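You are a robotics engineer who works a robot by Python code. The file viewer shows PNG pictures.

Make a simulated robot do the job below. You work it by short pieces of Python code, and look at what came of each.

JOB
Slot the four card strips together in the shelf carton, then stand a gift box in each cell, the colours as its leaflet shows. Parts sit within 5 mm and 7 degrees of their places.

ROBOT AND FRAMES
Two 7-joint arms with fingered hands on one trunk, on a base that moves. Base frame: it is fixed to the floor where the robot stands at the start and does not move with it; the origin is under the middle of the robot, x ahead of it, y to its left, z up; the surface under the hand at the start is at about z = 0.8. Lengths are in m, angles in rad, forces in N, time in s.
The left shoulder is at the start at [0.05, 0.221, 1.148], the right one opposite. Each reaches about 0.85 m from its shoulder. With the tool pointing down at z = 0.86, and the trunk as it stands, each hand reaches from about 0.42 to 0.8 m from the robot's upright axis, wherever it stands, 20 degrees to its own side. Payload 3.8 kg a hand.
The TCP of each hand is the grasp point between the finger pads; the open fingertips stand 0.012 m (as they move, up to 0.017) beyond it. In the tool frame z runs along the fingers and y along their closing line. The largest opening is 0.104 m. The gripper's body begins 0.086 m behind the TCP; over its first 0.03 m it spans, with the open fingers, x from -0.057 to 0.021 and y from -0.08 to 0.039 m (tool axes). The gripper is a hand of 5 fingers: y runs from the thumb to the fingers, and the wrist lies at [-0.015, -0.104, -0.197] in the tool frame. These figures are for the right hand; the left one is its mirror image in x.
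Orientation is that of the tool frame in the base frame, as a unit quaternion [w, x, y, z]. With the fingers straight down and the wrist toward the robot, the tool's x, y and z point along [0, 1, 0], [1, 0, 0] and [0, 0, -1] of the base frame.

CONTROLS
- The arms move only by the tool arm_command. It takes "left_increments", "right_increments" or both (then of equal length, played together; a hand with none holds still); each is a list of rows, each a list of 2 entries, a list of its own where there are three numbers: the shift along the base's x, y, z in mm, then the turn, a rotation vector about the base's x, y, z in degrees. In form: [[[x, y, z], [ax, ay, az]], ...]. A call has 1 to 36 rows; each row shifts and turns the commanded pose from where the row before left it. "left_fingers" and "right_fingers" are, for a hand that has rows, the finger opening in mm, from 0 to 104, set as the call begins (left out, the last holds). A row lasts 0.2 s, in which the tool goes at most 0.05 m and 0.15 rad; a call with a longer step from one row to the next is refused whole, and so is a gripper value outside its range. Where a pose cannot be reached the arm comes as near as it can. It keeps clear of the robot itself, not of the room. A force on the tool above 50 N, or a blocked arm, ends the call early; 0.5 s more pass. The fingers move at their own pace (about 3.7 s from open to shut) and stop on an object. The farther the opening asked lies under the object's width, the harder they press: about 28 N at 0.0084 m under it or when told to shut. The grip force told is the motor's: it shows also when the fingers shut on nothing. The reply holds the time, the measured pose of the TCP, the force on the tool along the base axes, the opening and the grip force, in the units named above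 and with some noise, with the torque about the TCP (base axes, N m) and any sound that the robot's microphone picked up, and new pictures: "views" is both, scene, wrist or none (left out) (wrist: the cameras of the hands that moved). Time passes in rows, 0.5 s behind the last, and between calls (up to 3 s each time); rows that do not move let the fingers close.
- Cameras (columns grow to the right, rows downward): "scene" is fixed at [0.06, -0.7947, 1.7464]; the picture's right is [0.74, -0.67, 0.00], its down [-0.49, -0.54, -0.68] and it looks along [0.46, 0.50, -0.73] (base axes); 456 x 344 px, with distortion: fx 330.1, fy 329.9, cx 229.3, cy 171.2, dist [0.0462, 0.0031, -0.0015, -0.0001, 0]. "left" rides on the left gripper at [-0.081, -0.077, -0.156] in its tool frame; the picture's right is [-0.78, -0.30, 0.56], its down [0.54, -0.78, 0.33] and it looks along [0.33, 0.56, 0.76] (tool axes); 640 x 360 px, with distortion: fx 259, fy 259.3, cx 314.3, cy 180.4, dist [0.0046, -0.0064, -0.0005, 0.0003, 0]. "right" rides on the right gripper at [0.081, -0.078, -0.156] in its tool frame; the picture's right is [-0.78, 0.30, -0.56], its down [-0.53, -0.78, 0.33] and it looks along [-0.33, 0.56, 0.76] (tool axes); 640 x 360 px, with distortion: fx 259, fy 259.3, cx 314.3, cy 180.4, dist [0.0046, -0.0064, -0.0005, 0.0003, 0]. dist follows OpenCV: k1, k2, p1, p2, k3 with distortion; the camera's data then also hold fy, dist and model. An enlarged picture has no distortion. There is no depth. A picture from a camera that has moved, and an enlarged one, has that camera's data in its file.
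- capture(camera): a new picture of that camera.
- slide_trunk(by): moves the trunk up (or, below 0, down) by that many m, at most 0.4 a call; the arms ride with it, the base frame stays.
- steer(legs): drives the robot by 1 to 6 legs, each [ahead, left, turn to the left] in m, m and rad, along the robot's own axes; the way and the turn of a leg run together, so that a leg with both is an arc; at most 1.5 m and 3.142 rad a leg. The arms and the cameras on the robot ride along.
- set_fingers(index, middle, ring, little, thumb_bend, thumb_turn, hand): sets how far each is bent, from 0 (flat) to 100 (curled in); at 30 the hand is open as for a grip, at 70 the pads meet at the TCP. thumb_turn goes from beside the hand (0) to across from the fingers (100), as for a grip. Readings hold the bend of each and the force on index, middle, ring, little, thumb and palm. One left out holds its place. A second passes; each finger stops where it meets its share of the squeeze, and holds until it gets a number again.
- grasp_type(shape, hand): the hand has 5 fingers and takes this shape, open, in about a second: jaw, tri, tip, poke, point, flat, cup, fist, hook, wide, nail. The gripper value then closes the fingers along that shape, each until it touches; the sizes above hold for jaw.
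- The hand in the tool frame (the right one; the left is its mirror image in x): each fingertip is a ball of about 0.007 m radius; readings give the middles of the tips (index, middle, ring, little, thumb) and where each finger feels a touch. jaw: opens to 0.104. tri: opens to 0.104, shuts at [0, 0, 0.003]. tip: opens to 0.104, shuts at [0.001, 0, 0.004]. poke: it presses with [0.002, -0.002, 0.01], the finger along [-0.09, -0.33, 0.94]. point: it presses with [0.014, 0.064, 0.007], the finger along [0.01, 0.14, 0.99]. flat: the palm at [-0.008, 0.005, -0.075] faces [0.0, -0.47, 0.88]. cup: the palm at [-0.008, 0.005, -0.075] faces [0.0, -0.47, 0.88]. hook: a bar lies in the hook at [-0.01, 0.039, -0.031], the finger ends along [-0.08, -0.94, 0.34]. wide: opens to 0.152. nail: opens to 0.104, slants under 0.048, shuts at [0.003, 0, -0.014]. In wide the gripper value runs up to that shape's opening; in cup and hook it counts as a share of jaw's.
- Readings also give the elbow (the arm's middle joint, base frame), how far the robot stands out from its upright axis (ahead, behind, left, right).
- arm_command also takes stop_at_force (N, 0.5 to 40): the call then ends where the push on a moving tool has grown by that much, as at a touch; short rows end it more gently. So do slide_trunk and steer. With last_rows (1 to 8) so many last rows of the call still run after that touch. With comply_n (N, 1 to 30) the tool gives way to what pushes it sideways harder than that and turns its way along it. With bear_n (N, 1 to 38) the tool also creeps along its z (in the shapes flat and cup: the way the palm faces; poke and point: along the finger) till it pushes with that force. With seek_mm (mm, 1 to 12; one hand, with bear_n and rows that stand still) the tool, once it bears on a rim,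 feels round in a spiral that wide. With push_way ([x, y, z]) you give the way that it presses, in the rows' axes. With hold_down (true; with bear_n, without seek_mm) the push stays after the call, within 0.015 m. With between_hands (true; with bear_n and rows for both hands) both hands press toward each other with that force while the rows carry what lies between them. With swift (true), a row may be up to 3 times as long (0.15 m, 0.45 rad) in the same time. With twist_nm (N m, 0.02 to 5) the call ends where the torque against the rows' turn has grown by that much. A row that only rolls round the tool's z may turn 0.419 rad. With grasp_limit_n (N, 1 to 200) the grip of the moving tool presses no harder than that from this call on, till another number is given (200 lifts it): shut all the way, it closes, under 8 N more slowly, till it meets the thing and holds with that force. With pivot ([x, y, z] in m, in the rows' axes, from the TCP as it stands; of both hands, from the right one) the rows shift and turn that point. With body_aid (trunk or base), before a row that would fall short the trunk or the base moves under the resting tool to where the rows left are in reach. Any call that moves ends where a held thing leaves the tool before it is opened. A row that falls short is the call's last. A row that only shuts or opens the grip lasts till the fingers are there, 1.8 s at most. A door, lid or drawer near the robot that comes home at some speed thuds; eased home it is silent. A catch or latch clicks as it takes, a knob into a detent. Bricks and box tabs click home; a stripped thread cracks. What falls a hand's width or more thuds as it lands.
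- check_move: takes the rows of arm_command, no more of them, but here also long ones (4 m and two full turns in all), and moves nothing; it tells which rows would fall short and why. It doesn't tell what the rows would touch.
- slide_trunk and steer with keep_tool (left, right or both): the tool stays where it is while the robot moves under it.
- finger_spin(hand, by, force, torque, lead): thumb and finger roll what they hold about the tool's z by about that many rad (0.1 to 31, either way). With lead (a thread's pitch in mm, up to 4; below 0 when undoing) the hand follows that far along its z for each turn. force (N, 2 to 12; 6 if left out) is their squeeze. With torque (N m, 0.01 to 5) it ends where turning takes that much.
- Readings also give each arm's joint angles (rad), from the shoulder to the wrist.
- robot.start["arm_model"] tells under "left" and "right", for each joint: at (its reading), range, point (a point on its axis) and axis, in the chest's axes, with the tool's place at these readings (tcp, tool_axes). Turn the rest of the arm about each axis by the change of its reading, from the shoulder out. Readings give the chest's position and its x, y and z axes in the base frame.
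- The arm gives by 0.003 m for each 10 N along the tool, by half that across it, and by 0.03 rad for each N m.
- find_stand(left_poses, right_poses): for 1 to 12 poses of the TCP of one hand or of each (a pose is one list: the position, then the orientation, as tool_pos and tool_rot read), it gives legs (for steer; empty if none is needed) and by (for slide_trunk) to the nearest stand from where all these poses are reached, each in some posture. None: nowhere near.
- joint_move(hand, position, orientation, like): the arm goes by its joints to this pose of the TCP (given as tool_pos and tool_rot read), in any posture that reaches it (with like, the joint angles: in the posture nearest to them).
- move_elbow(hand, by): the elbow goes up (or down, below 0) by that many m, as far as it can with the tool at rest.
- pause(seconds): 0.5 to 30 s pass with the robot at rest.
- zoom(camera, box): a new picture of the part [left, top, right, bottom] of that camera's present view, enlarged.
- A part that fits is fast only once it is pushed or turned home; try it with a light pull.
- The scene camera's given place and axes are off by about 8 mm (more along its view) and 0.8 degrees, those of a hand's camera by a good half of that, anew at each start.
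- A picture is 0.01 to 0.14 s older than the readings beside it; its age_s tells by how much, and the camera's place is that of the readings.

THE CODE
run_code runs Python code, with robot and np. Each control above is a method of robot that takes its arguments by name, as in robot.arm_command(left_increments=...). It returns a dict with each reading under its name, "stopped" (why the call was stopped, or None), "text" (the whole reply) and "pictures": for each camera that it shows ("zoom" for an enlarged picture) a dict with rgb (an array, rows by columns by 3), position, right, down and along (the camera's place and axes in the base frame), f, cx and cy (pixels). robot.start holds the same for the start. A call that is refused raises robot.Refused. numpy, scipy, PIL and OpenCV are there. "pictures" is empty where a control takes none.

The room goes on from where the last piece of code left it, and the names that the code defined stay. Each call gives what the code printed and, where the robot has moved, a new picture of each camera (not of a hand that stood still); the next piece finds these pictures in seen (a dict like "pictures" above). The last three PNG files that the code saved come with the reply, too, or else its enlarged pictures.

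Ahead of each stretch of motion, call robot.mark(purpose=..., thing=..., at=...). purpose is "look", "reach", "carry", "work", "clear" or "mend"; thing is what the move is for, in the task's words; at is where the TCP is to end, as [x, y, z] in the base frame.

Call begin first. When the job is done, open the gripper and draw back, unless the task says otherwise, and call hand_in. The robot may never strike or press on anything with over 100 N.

Request:
begin()

```text
The code runs in /workdir/runs/start0.
time_s: 0.0
left_tool_pos: [0.3485, 0.3807, 1.1035]
left_tool_rot: [0.0, 0.708, 0.707, -0.001]
left_ft_force: [-0.9, 0.5, 0.4]
left_moment: [0.0, 0.0, 0.02]
left_width: 0.1038
left_grasp_force: 0.1
left_shape: jaw
left_bend: [30.0, 30.0, 30.0, 30.0, 30.0, 97.0]
left_finger forces: [0.0, 0.1, 0.1, 0.0, 0.0, 0.0]
left_fingertips: [[-0.0059, 0.0581, 0.0026], [0.0109, 0.0597, 0.004], [0.0284, 0.0596, -0.0008], [0.0433, 0.057, -0.019], [-0.0003, -0.0589, 0.0027]]
left_joint angles: [0.147, 1.11, 0.833, 2.325, 1.388, -1.916, 0.407]
left_elbow: [0.0706, 0.4969, 1.0379]
right_tool_pos: [0.5621, -0.0275, 1.1245]
right_tool_rot: [0.0, 0.708, 0.707, 0.0]
right_ft_force: [0.7, -0.7, 0.3]
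right_moment: [-0.01, -0.01, 0.0]
right_width: 0.1036
right_grasp_force: 0.0
right_shape: jaw
right_bend: [30.0, 30.0, 30.0, 30.0, 30.0, 97.0]
right_finger forces: [0.1, 0.1, 0.0, 0.1, 0.1, 0.0]
right_fingertips: [[0.0057, 0.058, 0.003], [-0.0115, 0.0582, 0.0042], [-0.0275, 0.0596, 0.0], [-0.0437, 0.0568, -0.0192], [0.0003, -0.0589, 0.0018]]
right_joint angles: [1.791, 0.405, -1.168, 1.592, -2.089, 1.719, -2.101]
right_elbow: [0.3278, -0.3107, 1.1807]
trunk travel left (down, up): [-0.226, 0.23]
robot x, y, heading: [0.0015, -0.0004, 0.004]
stands out: [0.638, 0.316, 0.565, 0.385]
chest position: [0.0111, 0.0006, 1.1525]
chest axes: [[0.9902, 0.0, -0.1399], [0.0, 1.0, -0.0001], [0.1399, 0.0001, 0.9902]]
at 0 s; pictures: scene, right, left
```

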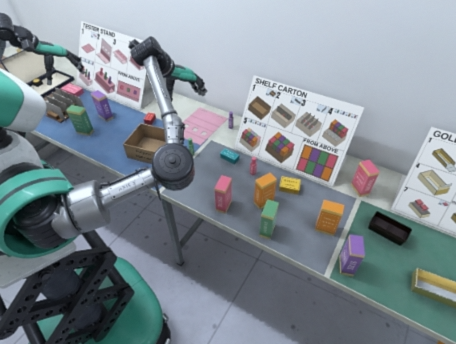

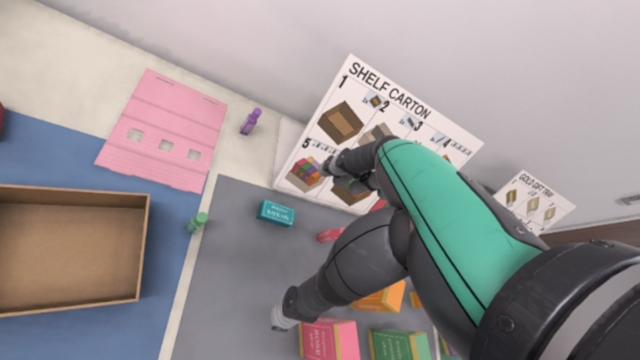

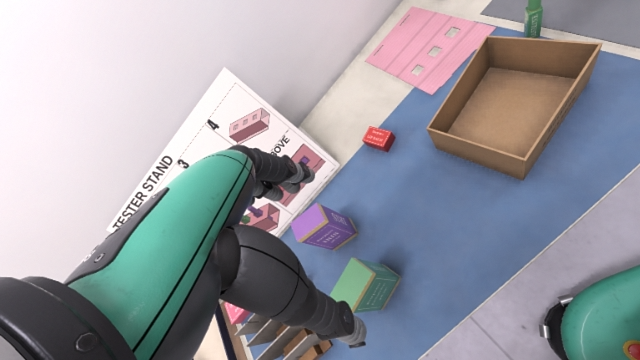

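```python
from PIL import Image
import cv2, json
print(robot.start.keys())
print(robot.start['arm_model'])
def save(p,name):
    Image.fromarray(np.asarray(p['rgb']).astype(np.uint8)).save(name)
r=robot.zoom(camera='scene',box=[230,70,370,190]); p=r['pictures']['zoom']; print({k:(v if k!='rgb' else v.shape) for k,v in p.items()}); save(p,'a.png')
r=robot.zoom(camera='scene',box=[10,60,150,165]); save(r['pictures']['zoom'],'b.png')
r=robot.zoom(camera='scene',box=[190,130,400,290]); save(r['pictures']['zoom'],'c.png')
```

```text
dict_keys(['stopped', 'text', 'time_s', 'left_tool_pos', 'left_tool_rot', 'left_ft_force', 'left_moment', 'left_width', 'left_grasp_force', 'left_shape', 'left_bend', 'left_finger forces', 'left_fingertips', 'left_joint angles', 'left_elbow', 'right_tool_pos', 'right_tool_rot', 'right_ft_force', 'right_moment', 'right_width', 'right_grasp_force', 'right_shape', 'right_bend', 'right_finger forces', 'right_fingertips', 'right_joint angles', 'right_elbow', 'trunk travel left (down, up)', 'robot x, y, heading', 'stands out', 'chest position', 'chest axes', 'pictures', 'arm_model'])
{'left': {'at': [0.14661, 1.10916, 0.83165, 2.32391, 1.38701, -1.9162, 0.40666], 'range': [[-1.15192, 2.96706], [-0.40143, 2.56563], [-2.56563, 2.56563], [0.03491, 2.51327], [-2.86234, 2.86234], [-2.00713, 2.00713], [-3.00197, 3.00197]], 'point': [[0.0397, 0.152, 0.0002], [0.0397, 0.221, 0.0003], [0.0454, 0.2994, -0.0383], [0.0756, 0.4922, -0.1061], [0.1274, 0.4791, -0.0111], [0.2102, 0.3961, 0.1787], [0.2491, 0.396, 0.1398]], 'axis': [[0.0, -1.0, -0.0001], [0.9892, 0.0, 0.1463], [-0.0651, -0.8954, 0.4405], [0.8194, -0.3, -0.4886], [-0.371, 0.3723, -0.8507], [-0.2801, -0.9183, -0.2798], [-0.7075, 0.0005, 0.7067]], 'slides': [False, False, False, False, False, False, False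], 'tcp': [0.3411, 0.381, -0.0021], 'tool_axes': [[0.0006, 1.0, -0.0001], [0.9902, -0.0005, 0.1398], [0.1398, -0.0002, -0.9902]]}, 'right': {'at': [1.79001, 0.40474, -1.16693, 1.59139, -2.08968, 1.71845, -2.1012], 'range': [[-1.15192, 2.96706], [-0.40143, 2.56563], [-2.56563, 2.56563], [0.03491, 2.51327], [-2.86234, 2.86234], [-2.00713, 2.00713], [-3.00197, 3.00197]], 'point': [[0.0397, -0.1522, 0.0002], [0.0397, -0.2212, 0.0002], [0.1183, -0.2557, 0.0177], [0.3096, -0.3112, 0.0723], [0.3625, -0.2328, 0.1266], [0.4181, -0.0425, 0.2288], [0.457, -0.0425, 0.1899]], 'axis': [[0.0, -1.0, -0.0001], [0.2177, 0.0001, -0.976], [0.8971, -0.3938, 0.2], [-0.3512, -0.3613, 0.8638], [0.2493, 0.8531, 0.4582], [-0.6096, 0.5059, -0.6103], [0.7076, 0.0002, -0.7066]], 'slides': [False, False, False, False, False, False, False], 'tcp': [0.5491, -0.0275, 0.0481], 'tool_axes': [[0.0, 1.0, 0.0002], [0.9902, 0.0, 0.1399], [0.1399, 0.0002, -0.9902]]}}
{'position': array([ 0.06  , -0.7947,  1.7464]), 'right': array([ 0.7381, -0.6747,  0.    ]), 'down': array([-0.4929, -0.5392, -0.6829]), 'along': array([ 0.4607,  0.504 , -0.7306]), 'f': 958.2, 'cx': 24.3, 'cy': 292.2, 'age_s': 0.031, 'rgb': (347, 456, 3)}
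at 0 s; pictures: a.png, b.png, c.png
```

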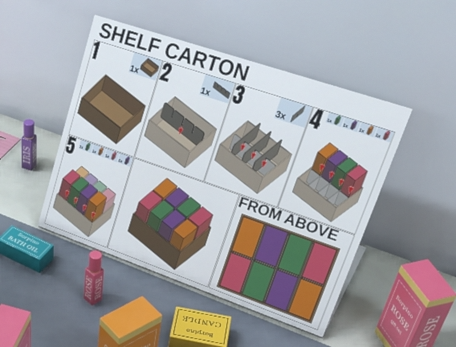

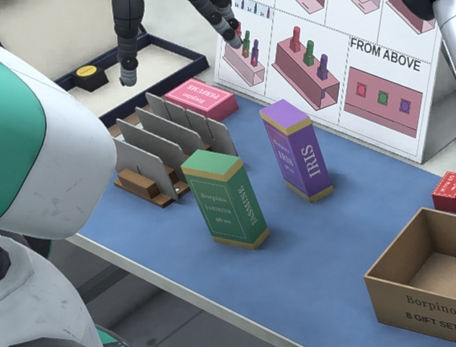

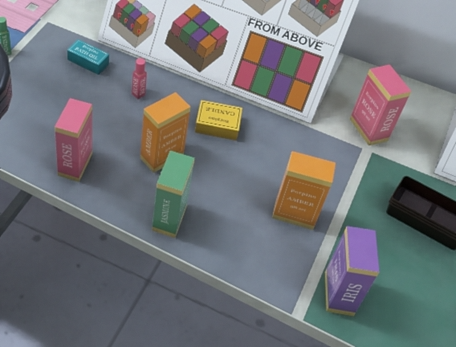

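```python
Z={}
def zoom(cam,box,name,scale=2):
    r=robot.zoom(camera=cam,box=box); p=r['pictures']['zoom']; Z[name]=p
    im=np.asarray(p['rgb']).astype(np.uint8)
    if scale!=1: im=cv2.resize(im,None,fx=scale,fy=scale,interpolation=cv2.INTER_CUBIC)
    Image.fromarray(im).save(name+'.png'); return p
zoom('scene',[268,92,328,137],'l1');zoom('scene',[290,112,366,184],'l2');zoom('scene',[36,80,96,125],'s1')
```

```text
at 0 s; pictures: l1.png, l2.png, s1.png
```

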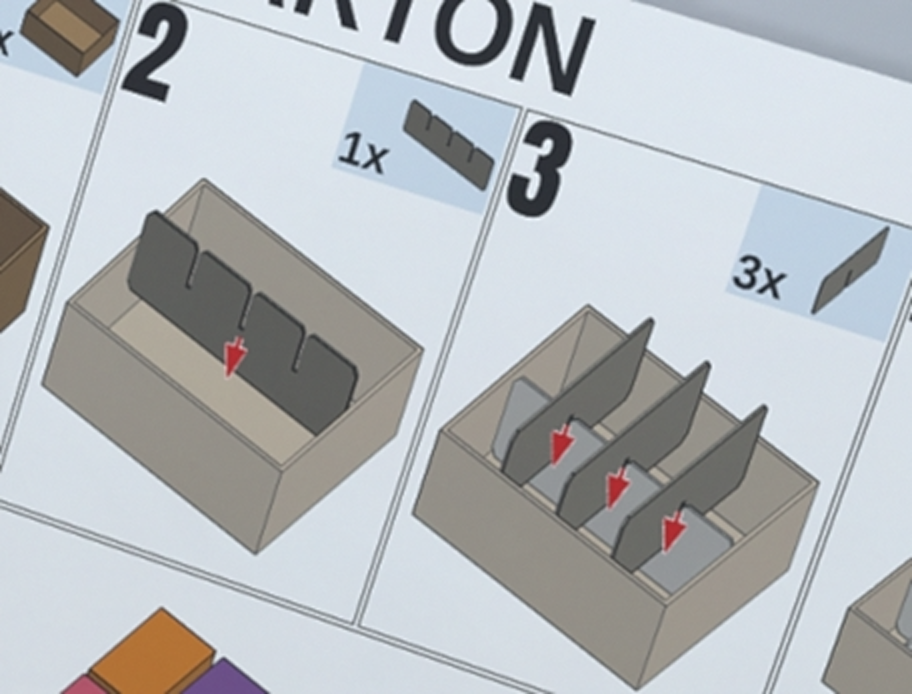

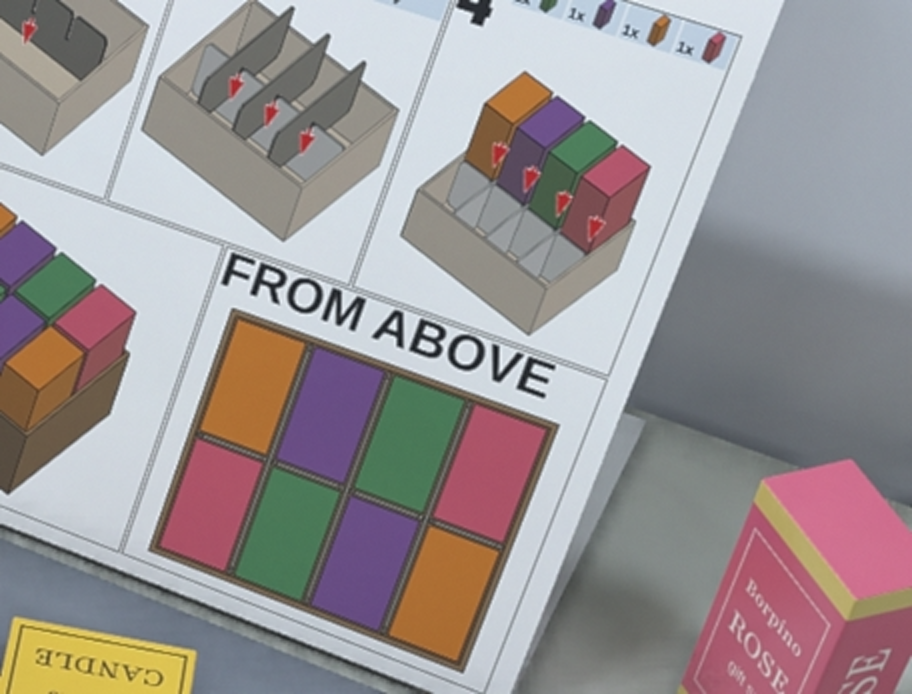

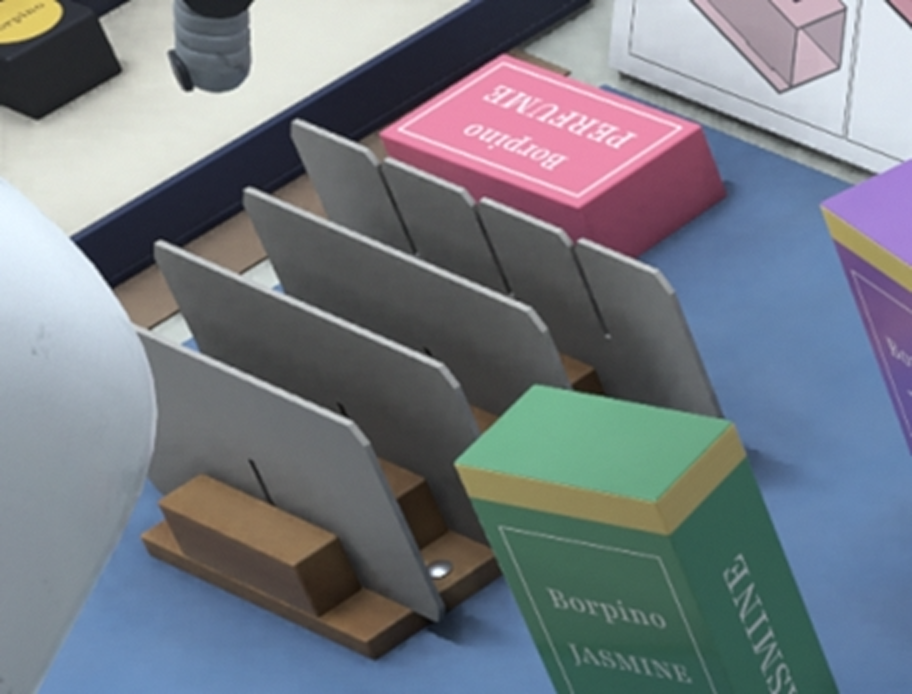

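```python
zoom('scene',[116,118,176,163],'c1');zoom('left',[410,20,630,190],'c2',1.5);zoom('right',[0,170,200,330],'c3',1.5)
for k in ['c1','c2','c3']: print({a:(v if a!='rgb' else v.shape) for a,v in Z[k].items()})
print({c:{a:(v if a!='rgb' else v.shape) for a,v in p.items()} for c,p in robot.start['pictures'].items()})
```

```text
{'position': array([ 0.06  , -0.7947,  1.7464]), 'right': array([ 0.7381, -0.6747,  0.    ]), 'down': array([-0.4929, -0.5392, -0.6829]), 'along': array([ 0.4607,  0.504 , -0.7306]), 'f': 2531.7, 'cx': 863.7, 'cy': 407.7, 'age_s': 0.031, 'rgb': (347, 456, 3)}
{'position': array([0.2719, 0.3003, 1.2582]), 'right': array([-0.2983, -0.7746, -0.5577]), 'down': array([-0.7766,  0.5367, -0.3301]), 'along': array([ 0.555 ,  0.3346, -0.7617]), 'f': 539.8, 'cx': -55.4, 'cy': 337.8, 'age_s': 0.048, 'rgb': (358, 640, 3)}
{'position': array([0.4839, 0.0553, 1.2796]), 'right': array([ 0.2967, -0.7759,  0.5568]), 'down': array([-0.7763, -0.5355, -0.3326]), 'along': array([ 0.5562, -0.3335, -0.7612]), 'f': 572.0, 'cx': 736.6, 'cy': 22.7, 'age_s': 0.039, 'rgb': (358, 640, 3)}
{'scene': {'position': array([ 0.06  , -0.7947,  1.7464]), 'right': array([ 0.7381, -0.6747,  0.    ]), 'down': array([-0.4929, -0.5392, -0.6829]), 'along': array([ 0.4607,  0.504 , -0.7306]), 'f': 330.1, 'cx': 229.3, 'cy': 171.2, 'fy': 329.9, 'dist': array([ 0.0462,  0.0031, -0.0015, -0.0001,  0.    ]), 'model': 'radial', 'age_s': 0.031, 'rgb': (344, 456, 3)}, 'right': {'position': array([0.4839, 0.0553, 1.2796]), 'right': array([ 0.2967, -0.7759,  0.5568]), 'down': array([-0.7763, -0.5355, -0.3326]), 'along': array([ 0.5562, -0.3335, -0.7612]), 'f': 259.0, 'cx': 314.3, 'cy': 180.4, 'fy': 259.3, 'dist': array([ 0.0046, -0.0064, -0.0005,  0.0003,  0.    ]), 'model': 'radial', 'age_s':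 0.039, 'rgb': (360, 640, 3)}, 'left': {'position': array([0.2719, 0.3003, 1.2582]), 'right': array([-0.2983, -0.7746, -0.5577]), 'down': array([-0.7766,  0.5367, -0.3301]), 'along': array([ 0.555 ,  0.3346, -0.7617]), 'f': 259.0, 'cx': 314.3, 'cy': 180.4, 'fy': 259.3, 'dist': array([ 0.0046, -0.0064, -0.0005,  0.0003,  0.    ]), 'model': 'radial', 'age_s': 0.048, 'rgb': (360, 640, 3)}}
at 0 s; pictures: c1.png, c2.png, c3.png
```

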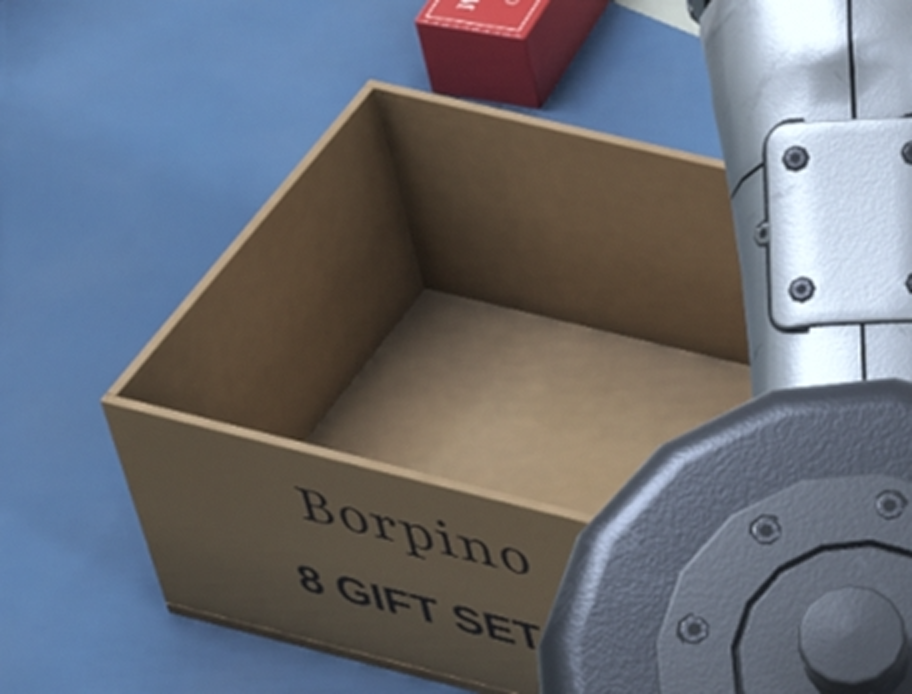

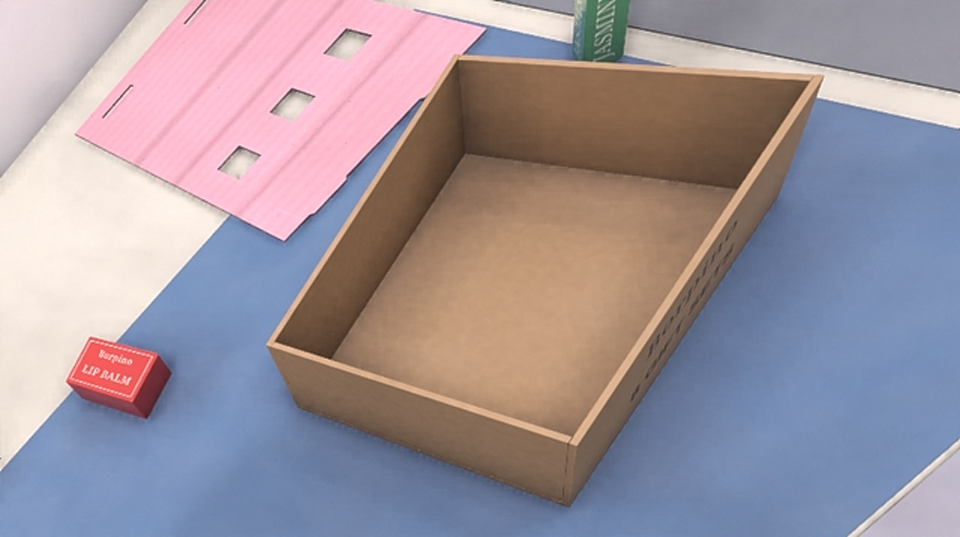

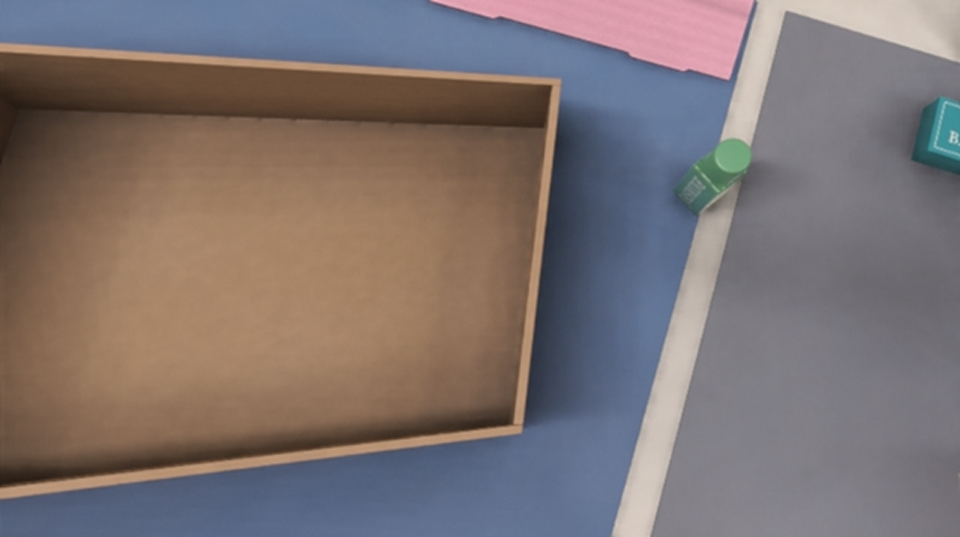

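```python
np.set_printoptions(precision=4,suppress=True,linewidth=160)
from scipy.spatial.transform import Rotation as Rot
from scipy.optimize import least_squares
def ray(p,u,v,s=1):
    u=(u+0.5)/s-0.5; v=(v+0.5)/s-0.5
    if 'dist' in p:
        K=np.array([[p['f'],0,p['cx']],[0,p['fy'],p['cy']],[0,0,1]])
        x,y=cv2.undistortPoints(np.array([[[u,v]]],float),K,np.array(p['dist']))[0,0]
    else:
        x=(u-p['cx'])/p['f']; y=(v-p['cy'])/p['f']
    d=np.array(p['along'])+x*np.array(p['right'])+y*np.array(p['down'])
    return np.array(p['position'],float),d/np.linalg.norm(d)
def proj(p,X,s=1):
    d=np.asarray(X,float)-p['position']; z=d@p['along']; x=d@p['right']/z; y=d@p['down']/z
    if 'dist' in p:
        k1,k2,p1,p2,k3=p['dist']; r2=x*x+y*y; k=1+k1*r2+k2*r2**2
        x,y=x*k+2*p1*x*y+p2*(r2+2*x*x), y*k+p1*(r2+2*y*y)+2*p2*x*y
    u=p['f']*x+p['cx']; v=p.get('fy',p['f'])*y+p['cy']
    return np.stack([(u+0.5)*s-0.5,(v+0.5)*s-0.5],-1)
def onz(p,u,v,z,s=1):
    o,d=ray(p,u,v,s); return o+d*(z-o[2])/d[2]
def tri(*rays):
    A=np.zeros((3,3));b=np.zeros(3)
    for o,d in rays:
        M=np.eye(3)-np.outer(d,d);A+=M;b+=M@o
    X=np.linalg.solve(A,b)
    return X,[round(1000*np.linalg.norm(np.cross(X-o,d)),1) for o,d in rays]
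c1,c2,c3=Z['c1'],Z['c2'],Z['c3']
print('FL',tri(ray(c1,102,401,2),ray(c2,573,443,1.5)))
print('BL',tri(ray(c1,372,81,2),ray(c2,266,345,1.5)))
print('BR',tri(ray(c3,561,79,1.5),ray(c2,456,55,1.5)))
print('FR',tri(ray(c3,522,432,1.5),ray(c2,824,75,1.5)))
print('FLb',tri(ray(c1,168,611,2),ray(c2,569,506,1.5)))
print('BRin',tri(ray(c3,544,127,1.5),ray(c2,466,153,1.5)))
print('BLin',tri(ray(c3,18,108,1.5),ray(c1,425,288,2)))
zoom('left',[200,250,400,360],'s2',1.5); zoom('left',[250,190,450,320],'s3',1.5);zoom('scene',[60,84,126,136],'s4',2)
```

```text
FL (array([0.3968, 0.1917, 0.8753]), [np.float64(3.9), np.float64(3.9)])
BL (array([0.5169, 0.2565, 0.8735]), [np.float64(5.0), np.float64(5.0)])
BR (array([0.6024, 0.1018, 0.864 ]), [np.float64(2.3), np.float64(2.3)])
FR (array([0.4801, 0.0362, 0.8654]), [np.float64(2.7), np.float64(2.7)])
FLb (array([0.3956, 0.1904, 0.8016]), [np.float64(4.5), np.float64(4.5)])
BRin (array([0.5988, 0.1024, 0.7915]), [np.float64(2.6), np.float64(2.6)])
BLin (array([0.5182, 0.2453, 0.811 ]), [np.float64(1.5), np.float64(1.5)])
at 0 s; pictures: s2.png, s3.png, s4.png
```

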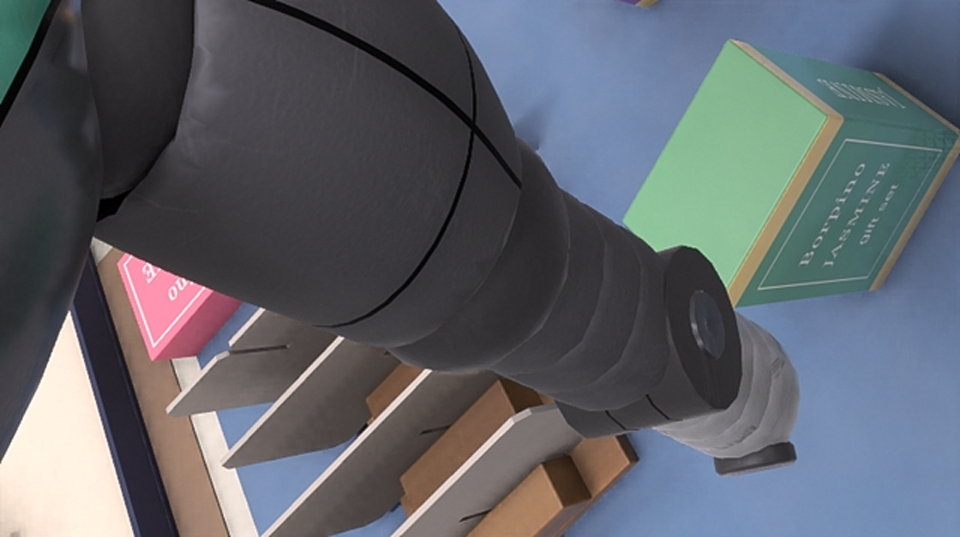

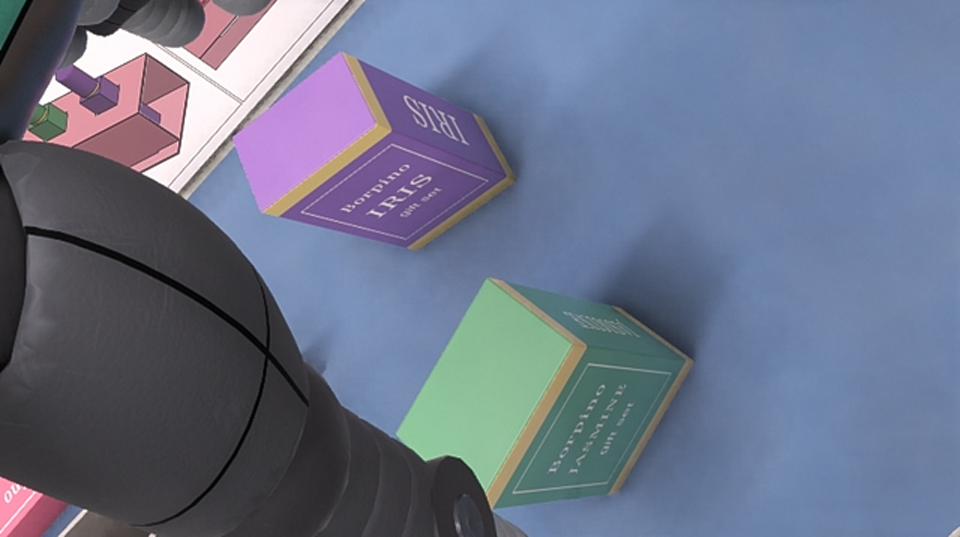

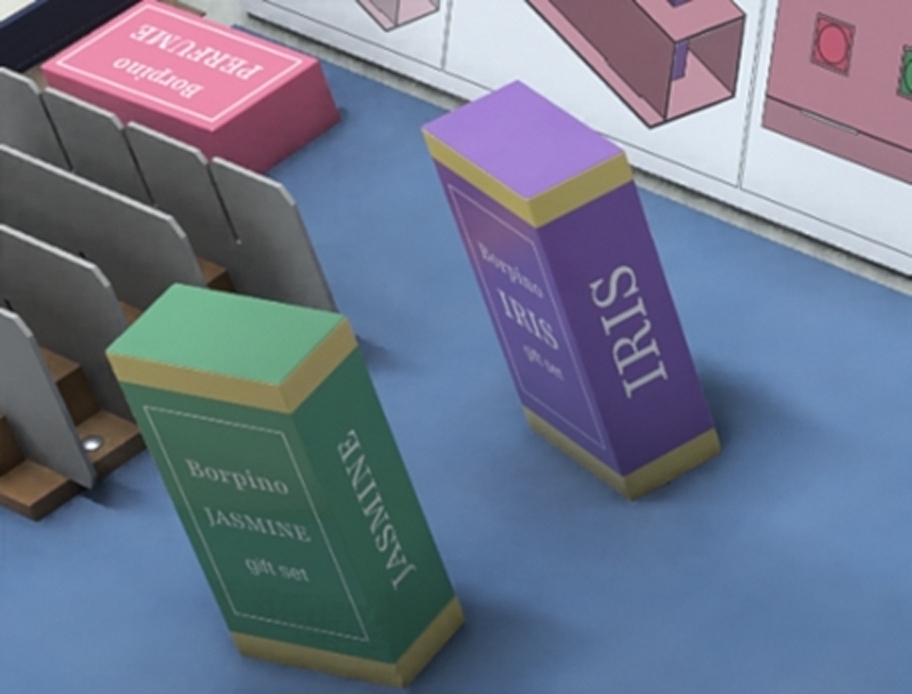

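```python
S0=robot.start['pictures']
# mosaic of scene zooms -> top-down map on z=0.8
tiles=[]
for x0 in range(0,456,114):
    for y0 in range(0,344,86):
        r=robot.zoom(camera='scene',box=[x0,y0,x0+114,y0+86]); tiles.append(r['pictures']['zoom'])
def topdown(pics,z,xr=(0.0,1.1),yr=(-1.1,1.0),res=0.0015):
    xs=np.arange(xr[1],xr[0],-res); ys=np.arange(yr[1],yr[0],-res)
    X=np.stack(np.broadcast_arrays(xs[:,None],ys[None,:],z),-1)
    out=np.zeros(X.shape,np.uint8)
    for p in pics:
        uv=proj(p,X).astype(np.float32); h,w=p['rgb'].shape[:2]
        m=(uv[...,0]>=0)&(uv[...,0]<=w-1)&(uv[...,1]>=0)&(uv[...,1]<=h-1)&(((X-p['position'])@p['along'])>0)
        im=cv2.remap(np.asarray(p['rgb']).astype(np.uint8),uv[...,0],uv[...,1],cv2.INTER_LINEAR)
        out[m]=im[m]
    for x in np.arange(np.ceil(xr[0]*10)/10,xr[1],0.1):
        r=int((xr[1]-x)/res); cv2.line(out,(0,r),(out.shape[1],r),(255,255,0),1); cv2.putText(out,'%.1f'%x,(0,r-2),0,0.4,(255,0,0),1)
    for y in np.arange(np.ceil(yr[0]*10)/10,yr[1],0.1):
        c=int((yr[1]-y)/res); cv2.line(out,(c,0),(c,out.shape[0]),(255,255,0),1); cv2.putText(out,'%.1f'%y,(c+2,10),0,0.4,(255,0,0),1)
    return out
zoom('scene',[205,165,285,240],'b1');zoom('scene',[305,195,385,280],'b2');zoom('scene',[340,152,400,198],'b3')
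Image.fromarray(topdown(tiles,0.8)).save('map.png')
```

```text
at 0 s; pictures: b2.png, b3.png, map.png
```

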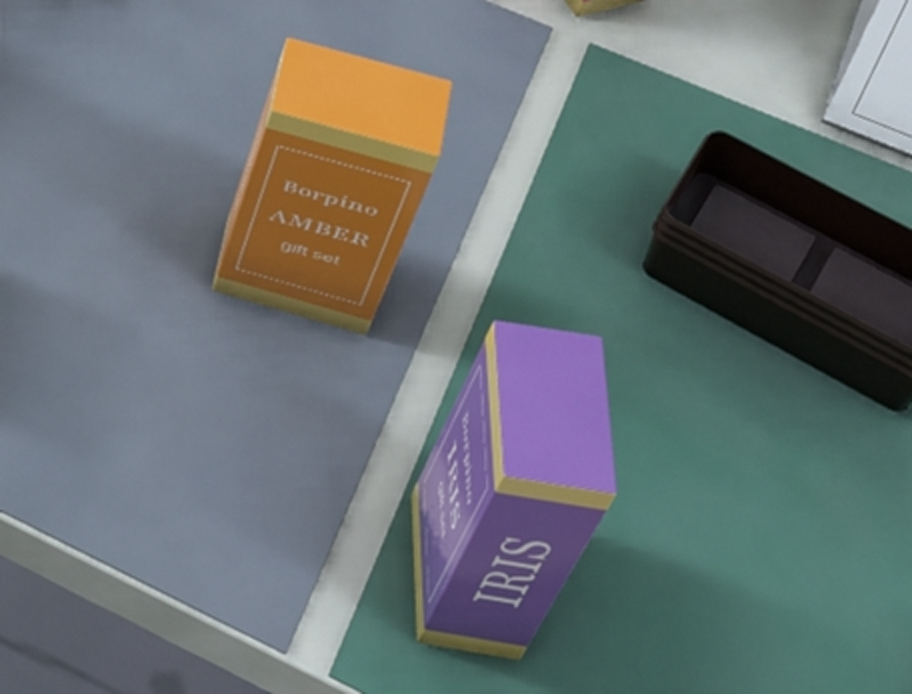

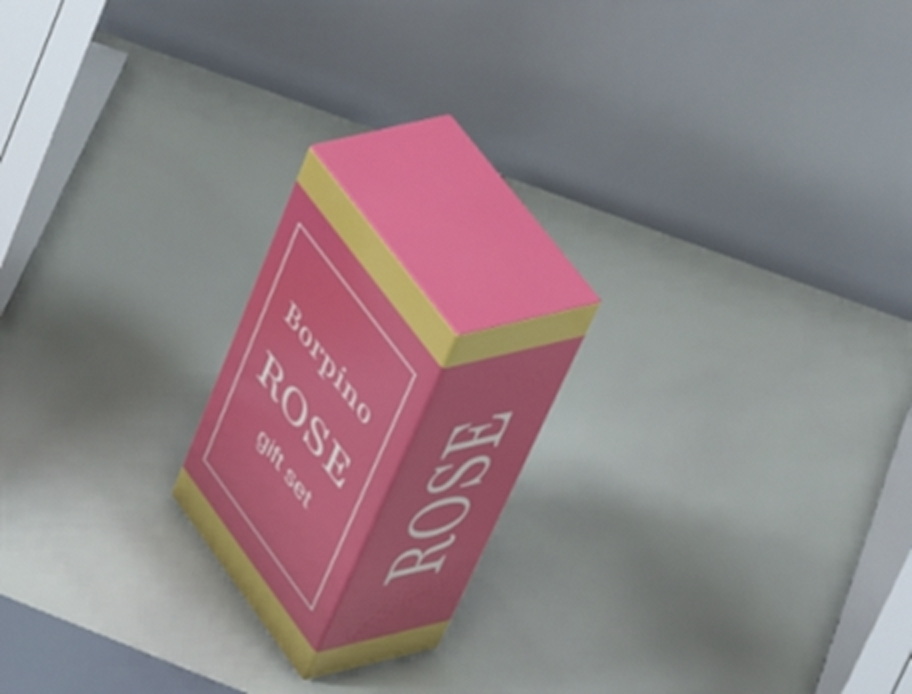

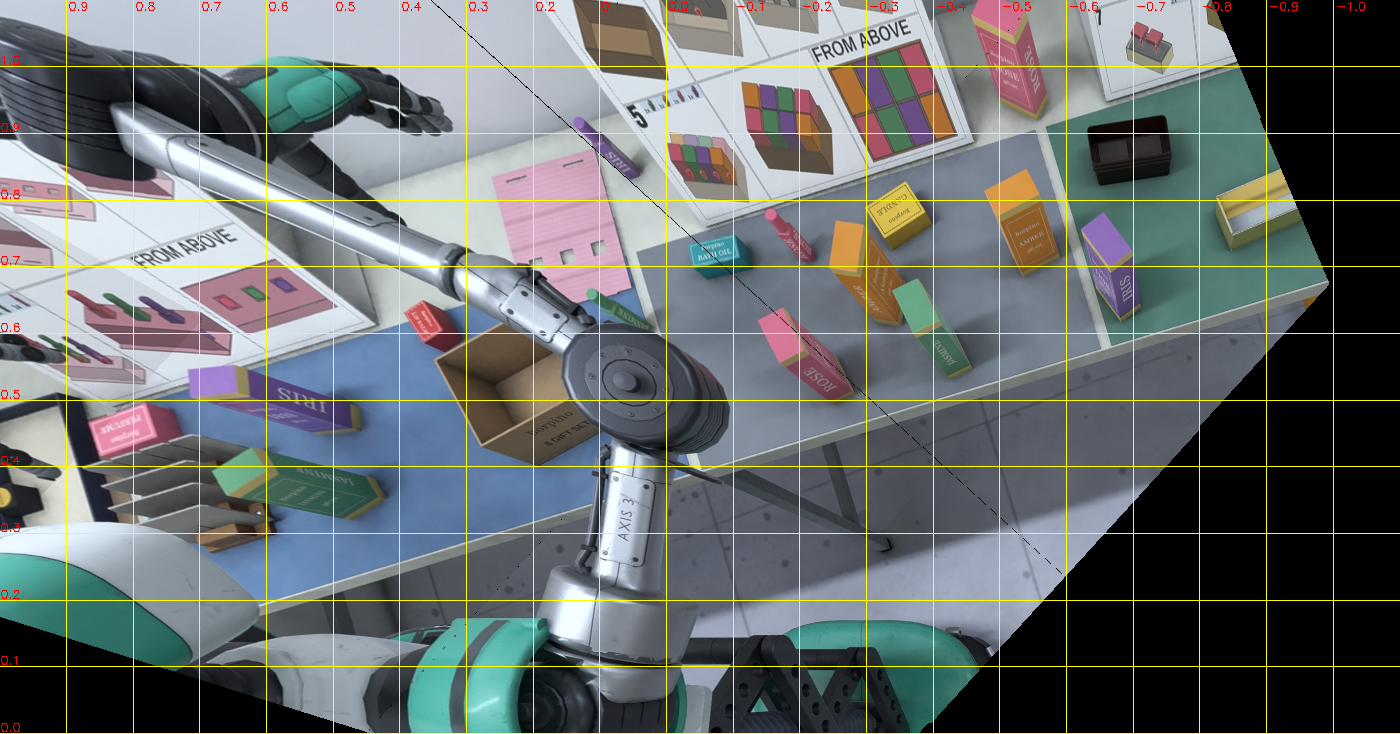

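View /workdir/runs/start0/b1.png

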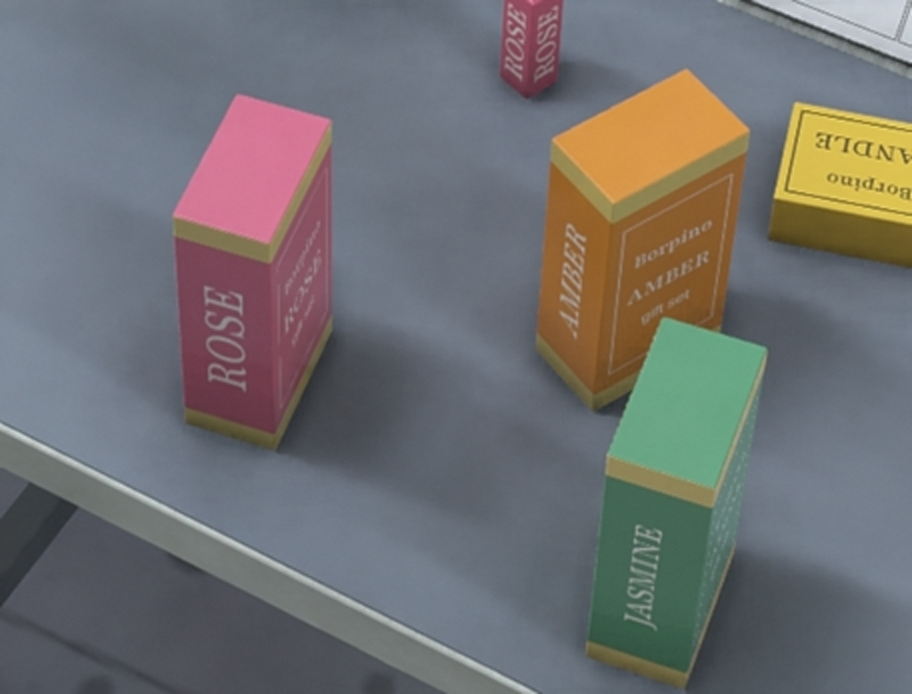

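```python
lib=r'''
import numpy as np, cv2
from scipy.spatial.transform import Rotation as Rot
from scipy.optimize import least_squares
from scipy.ndimage import map_coordinates, gaussian_filter
def Rz(a): c,s=np.cos(a),np.sin(a); return np.array([[c,-s,0],[s,c,0],[0,0,1]])
def rv(v): return cv2.Rodrigues(np.asarray(v,float))[0]
def camR(p):
    R=np.stack([p['right'],p['down'],p['along']],1).astype(float); U,_,Vt=np.linalg.svd(R); return U@Vt
P={}; PR={}; OBS=[]; KIND={}
def par(n,v,sig,mean=None):
    P[n]=np.atleast_1d(np.array(v,float)); PR[n]=(P[n].copy() if mean is None else np.array(mean,float),np.broadcast_to(np.array(sig,float),P[n].shape).copy())
def cpose(p,Q=None):
    Q=P if Q is None else Q
    if 'R' not in p: p['R']=camR(p)
    d=Q['cam_'+p['cam']]
    if p.get('shot') in Q: d=d+Q[p['shot']]
    return p['position']+p['R']@d[:3], p['R']@rv(d[3:6])
def cproj(p,X,Q=None):
    o,R=cpose(p,Q); d=(np.asarray(X,float)-o)@R
    k=1+(P if Q is None else Q)['f_'+p['cam']][0]
    return np.stack([k*p['f']*d[...,0]/d[...,2]+p['cx'],k*p['f']*d[...,1]/d[...,2]+p['cy']],-1)
def cray(p,u,v,s=1):
    o,R=cpose(p); u=(u+0.5)/s-0.5; v=(v+0.5)/s-0.5; f=p['f']*(1+P['f_'+p['cam']][0])
    d=R@np.array([(u-p['cx'])/f,(v-p['cy'])/f,1]); return o,d/np.linalg.norm(d)
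def conz(p,u,v,z,s=1):
    o,d=cray(p,u,v,s); return o+d*(z-o[2])/d[2]
# object pose: x,y,z(over table),yaw,tilt about own x, tilt about own y
def opose(n,Q=None):
    Q=P if Q is None else Q; q=Q[n]
    return np.array([q[0],q[1],q[2]+Q['tz'][0]]), Rz(q[3])@rv([q[4],q[5],0])
def local(kind,k,Q):
    if kind=='pt': return np.zeros(3)
    if kind=='box':
        a,b,h=Q['box']; return np.array([k[0]*a/2,k[1]*b/2,k[2]*h])
    if kind=='carton':
        W,L,H,t,fl=Q['carton']
        if k[3]==0: return np.array([k[0]*W/2,k[1]*L/2,k[2]*H])
        return np.array([k[0]*(W/2-t),k[1]*(L/2-t),H if k[2] else fl])
    if kind in('long','cross'):
        LL,LC,H,t,ch,pitch,sw,sd,mo=Q['strip']; L=LL if kind=='long' else LC
        face,typ,sg=k[:3]
        if typ=='top': y,z=sg*(L/2-ch),H
        elif typ=='st': y,z=sg*L/2,H-ch
        elif typ=='sb': y,z=sg*L/2,ch
        elif typ=='bot': y,z=sg*(L/2-ch),0
        elif typ=='root': y,z=k[3]*pitch+sg*sw/2,(H-sd if kind=='long' else sd)
        elif typ=='neck': y,z=k[3]*pitch+sg*sw/2,(H-mo if kind=='long' else mo)
        elif typ=='mouth': y,z=k[3]*pitch+sg*(sw/2+mo),(H if kind=='long' else 0)
        return np.array([face*t/2,y,z])
def wpt(n,k,Q=None):
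    Q=P if Q is None else Q; o,R=opose(n,Q); return o+R@local(KIND[n],k,Q)
def addpt(p,n,k,u,v,s=None,sig=1.0):
    s=p.get('s',1) if s is None else s
    OBS.append(dict(p=p,n=n,k=k,uv=np.array([(u+0.5)/s-0.5,(v+0.5)/s-0.5]),sig=sig))
def ores(o,Q,cache):
    n=o['n']; p=o['p']
    if n not in cache: cache[n]=opose(n,Q)
    if id(p) not in cache: cache[id(p)]=cpose(p,Q)+(p['f']*(1+Q['f_'+p['cam']][0]),)
    t,R=cache[n]; co,cR,f=cache[id(p)]; c=np.array([p['cx'],p['cy']])
    def pr(k):
        d=(t+R@local(KIND[n],k,Q)-co)@cR; return f*d[:2]/d[2]+c
    if 'k2' not in o: return (pr(o['k'])-o['uv'])/o['sig']
    a,b=pr(o['k']),pr(o['k2']); d=(b-a)/np.linalg.norm(b-a)
    return ((o['uv']-a)@np.array([-d[1],d[0]]))/o['sig']
def deps(o):
    k=KIND[o['n']]
    return {o['n'],'tz','cam_'+o['p']['cam'],'f_'+o['p']['cam'],o['p'].get('shot'),'strip' if k in('long','cross') else k}
SD={}
def solve(free=None,verbose=True,iters=12):
    free=list(P) if free is None else free
    obs=[o for o in OBS if deps(o)&set(free)]
    idx={};i=0
    for n in free: idx[n]=slice(i,i+len(P[n])); i+=len(P[n])
    N=i; dep={n:[j for j,o in enumerate(obs) if n in deps(o)] for n in free}
    for it in range(iters):
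        cache={}; r=np.array([ores(o,P,cache) for o in obs]).reshape(-1,2)
        J=np.zeros((len(obs),2,N))
        for n in free:
            for a in range(len(P[n])):
                Q=dict(P); Q[n]=P[n].copy(); Q[n][a]+=1e-6; cache={}
                for j in dep[n]: J[j,:,idx[n].start+a]=(ores(obs[j],Q,cache)-r[j])/1e-6
        e=np.linalg.norm(r,axis=1); c=2.5 if it>2 else 30
        w=1/np.sqrt(1+(e/c)**2)
        A=(J*w[:,None,None]).reshape(-1,N); b=(r*w[:,None]).ravel()
        s=np.concatenate([PR[n][1] for n in free]); x=np.concatenate([P[n]-PR[n][0] for n in free])
        Hs=A.T@A+np.diag(1/s**2); dx=-np.linalg.solve(Hs,A.T@b+x/s**2)
        for n in free: P[n]=P[n]+dx[idx[n]]
        if it>3 and np.abs(dx).max()<1e-5: break
    sd=np.sqrt(np.diag(np.linalg.inv(Hs)))
    for n in free: SD[n]=sd[idx[n]]
    for o,ee in zip(obs,e): o['e']=ee
    if verbose: print('n',len(obs),'median',np.median(e).round(2),'bad',[(o['p']['name'],o['n'],o['k'],round(float(o['e']),1)) for o in obs if o['e']>5][:12])
def show(*ns):
    for n in ns:
        q=P[n]; s=SD.get(n,0*q)
        if n in KIND or n.startswith('cam_') or n.startswith('shot'): print(n,(q[:3]*1000).round(1),np.degrees(q[3:]).round(2),'+-',(s[:3]*1000).round(1),np.degrees(s[3:]).round(2))
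        else: print(n,(q*1000).round(2),'+-',(s*1000).round(2))
'''
open('lib.py','w').write(lib); exec(lib)
cams={'c1':'scene','s1':'scene','s4':'scene','b1':'scene','b2':'scene','b3':'scene','c2':'left','s2':'left','s3':'left','c3':'right'}
for k,c in cams.items(): Z[k].update(cam=c,name=k,s=2 if c=='scene' else 1.5)
def zoom(cam,box,name,scale=None,keep=True):
    scale=scale or (2 if cam=='scene' else 1.5)
    r=robot.zoom(camera=cam,box=[int(round(b)) for b in box]); p=r['pictures']['zoom']; Z[name]=p; p.update(cam=cam,name=name,s=scale)
    if keep:
        im=cv2.resize(np.asarray(p['rgb']).astype(np.uint8),None,fx=scale,fy=scale,interpolation=cv2.INTER_CUBIC)
        Image.fromarray(im).save(name+'.png')
    return p
zoom('right',[280,260,460,360],'r1'); zoom('right',[80,55,320,235],'r2'); zoom('scene',[175,100,265,180],'r3')
for i in range(3):
    r=robot.capture(camera='left'); print(r['pictures']['left']['position'],r['pictures']['left']['along'],r.get('left_tool_pos'),r.get('time_s'))
```

```text
[0.2719 0.3003 1.2582] [ 0.555   0.3346 -0.7617] None None
[0.2719 0.3003 1.2582] [ 0.555   0.3346 -0.7617] None None
[0.2719 0.3003 1.2582] [ 0.555   0.3346 -0.7617] None None
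at 0 s; pictures: r1.png, r2.png, r3.png
```

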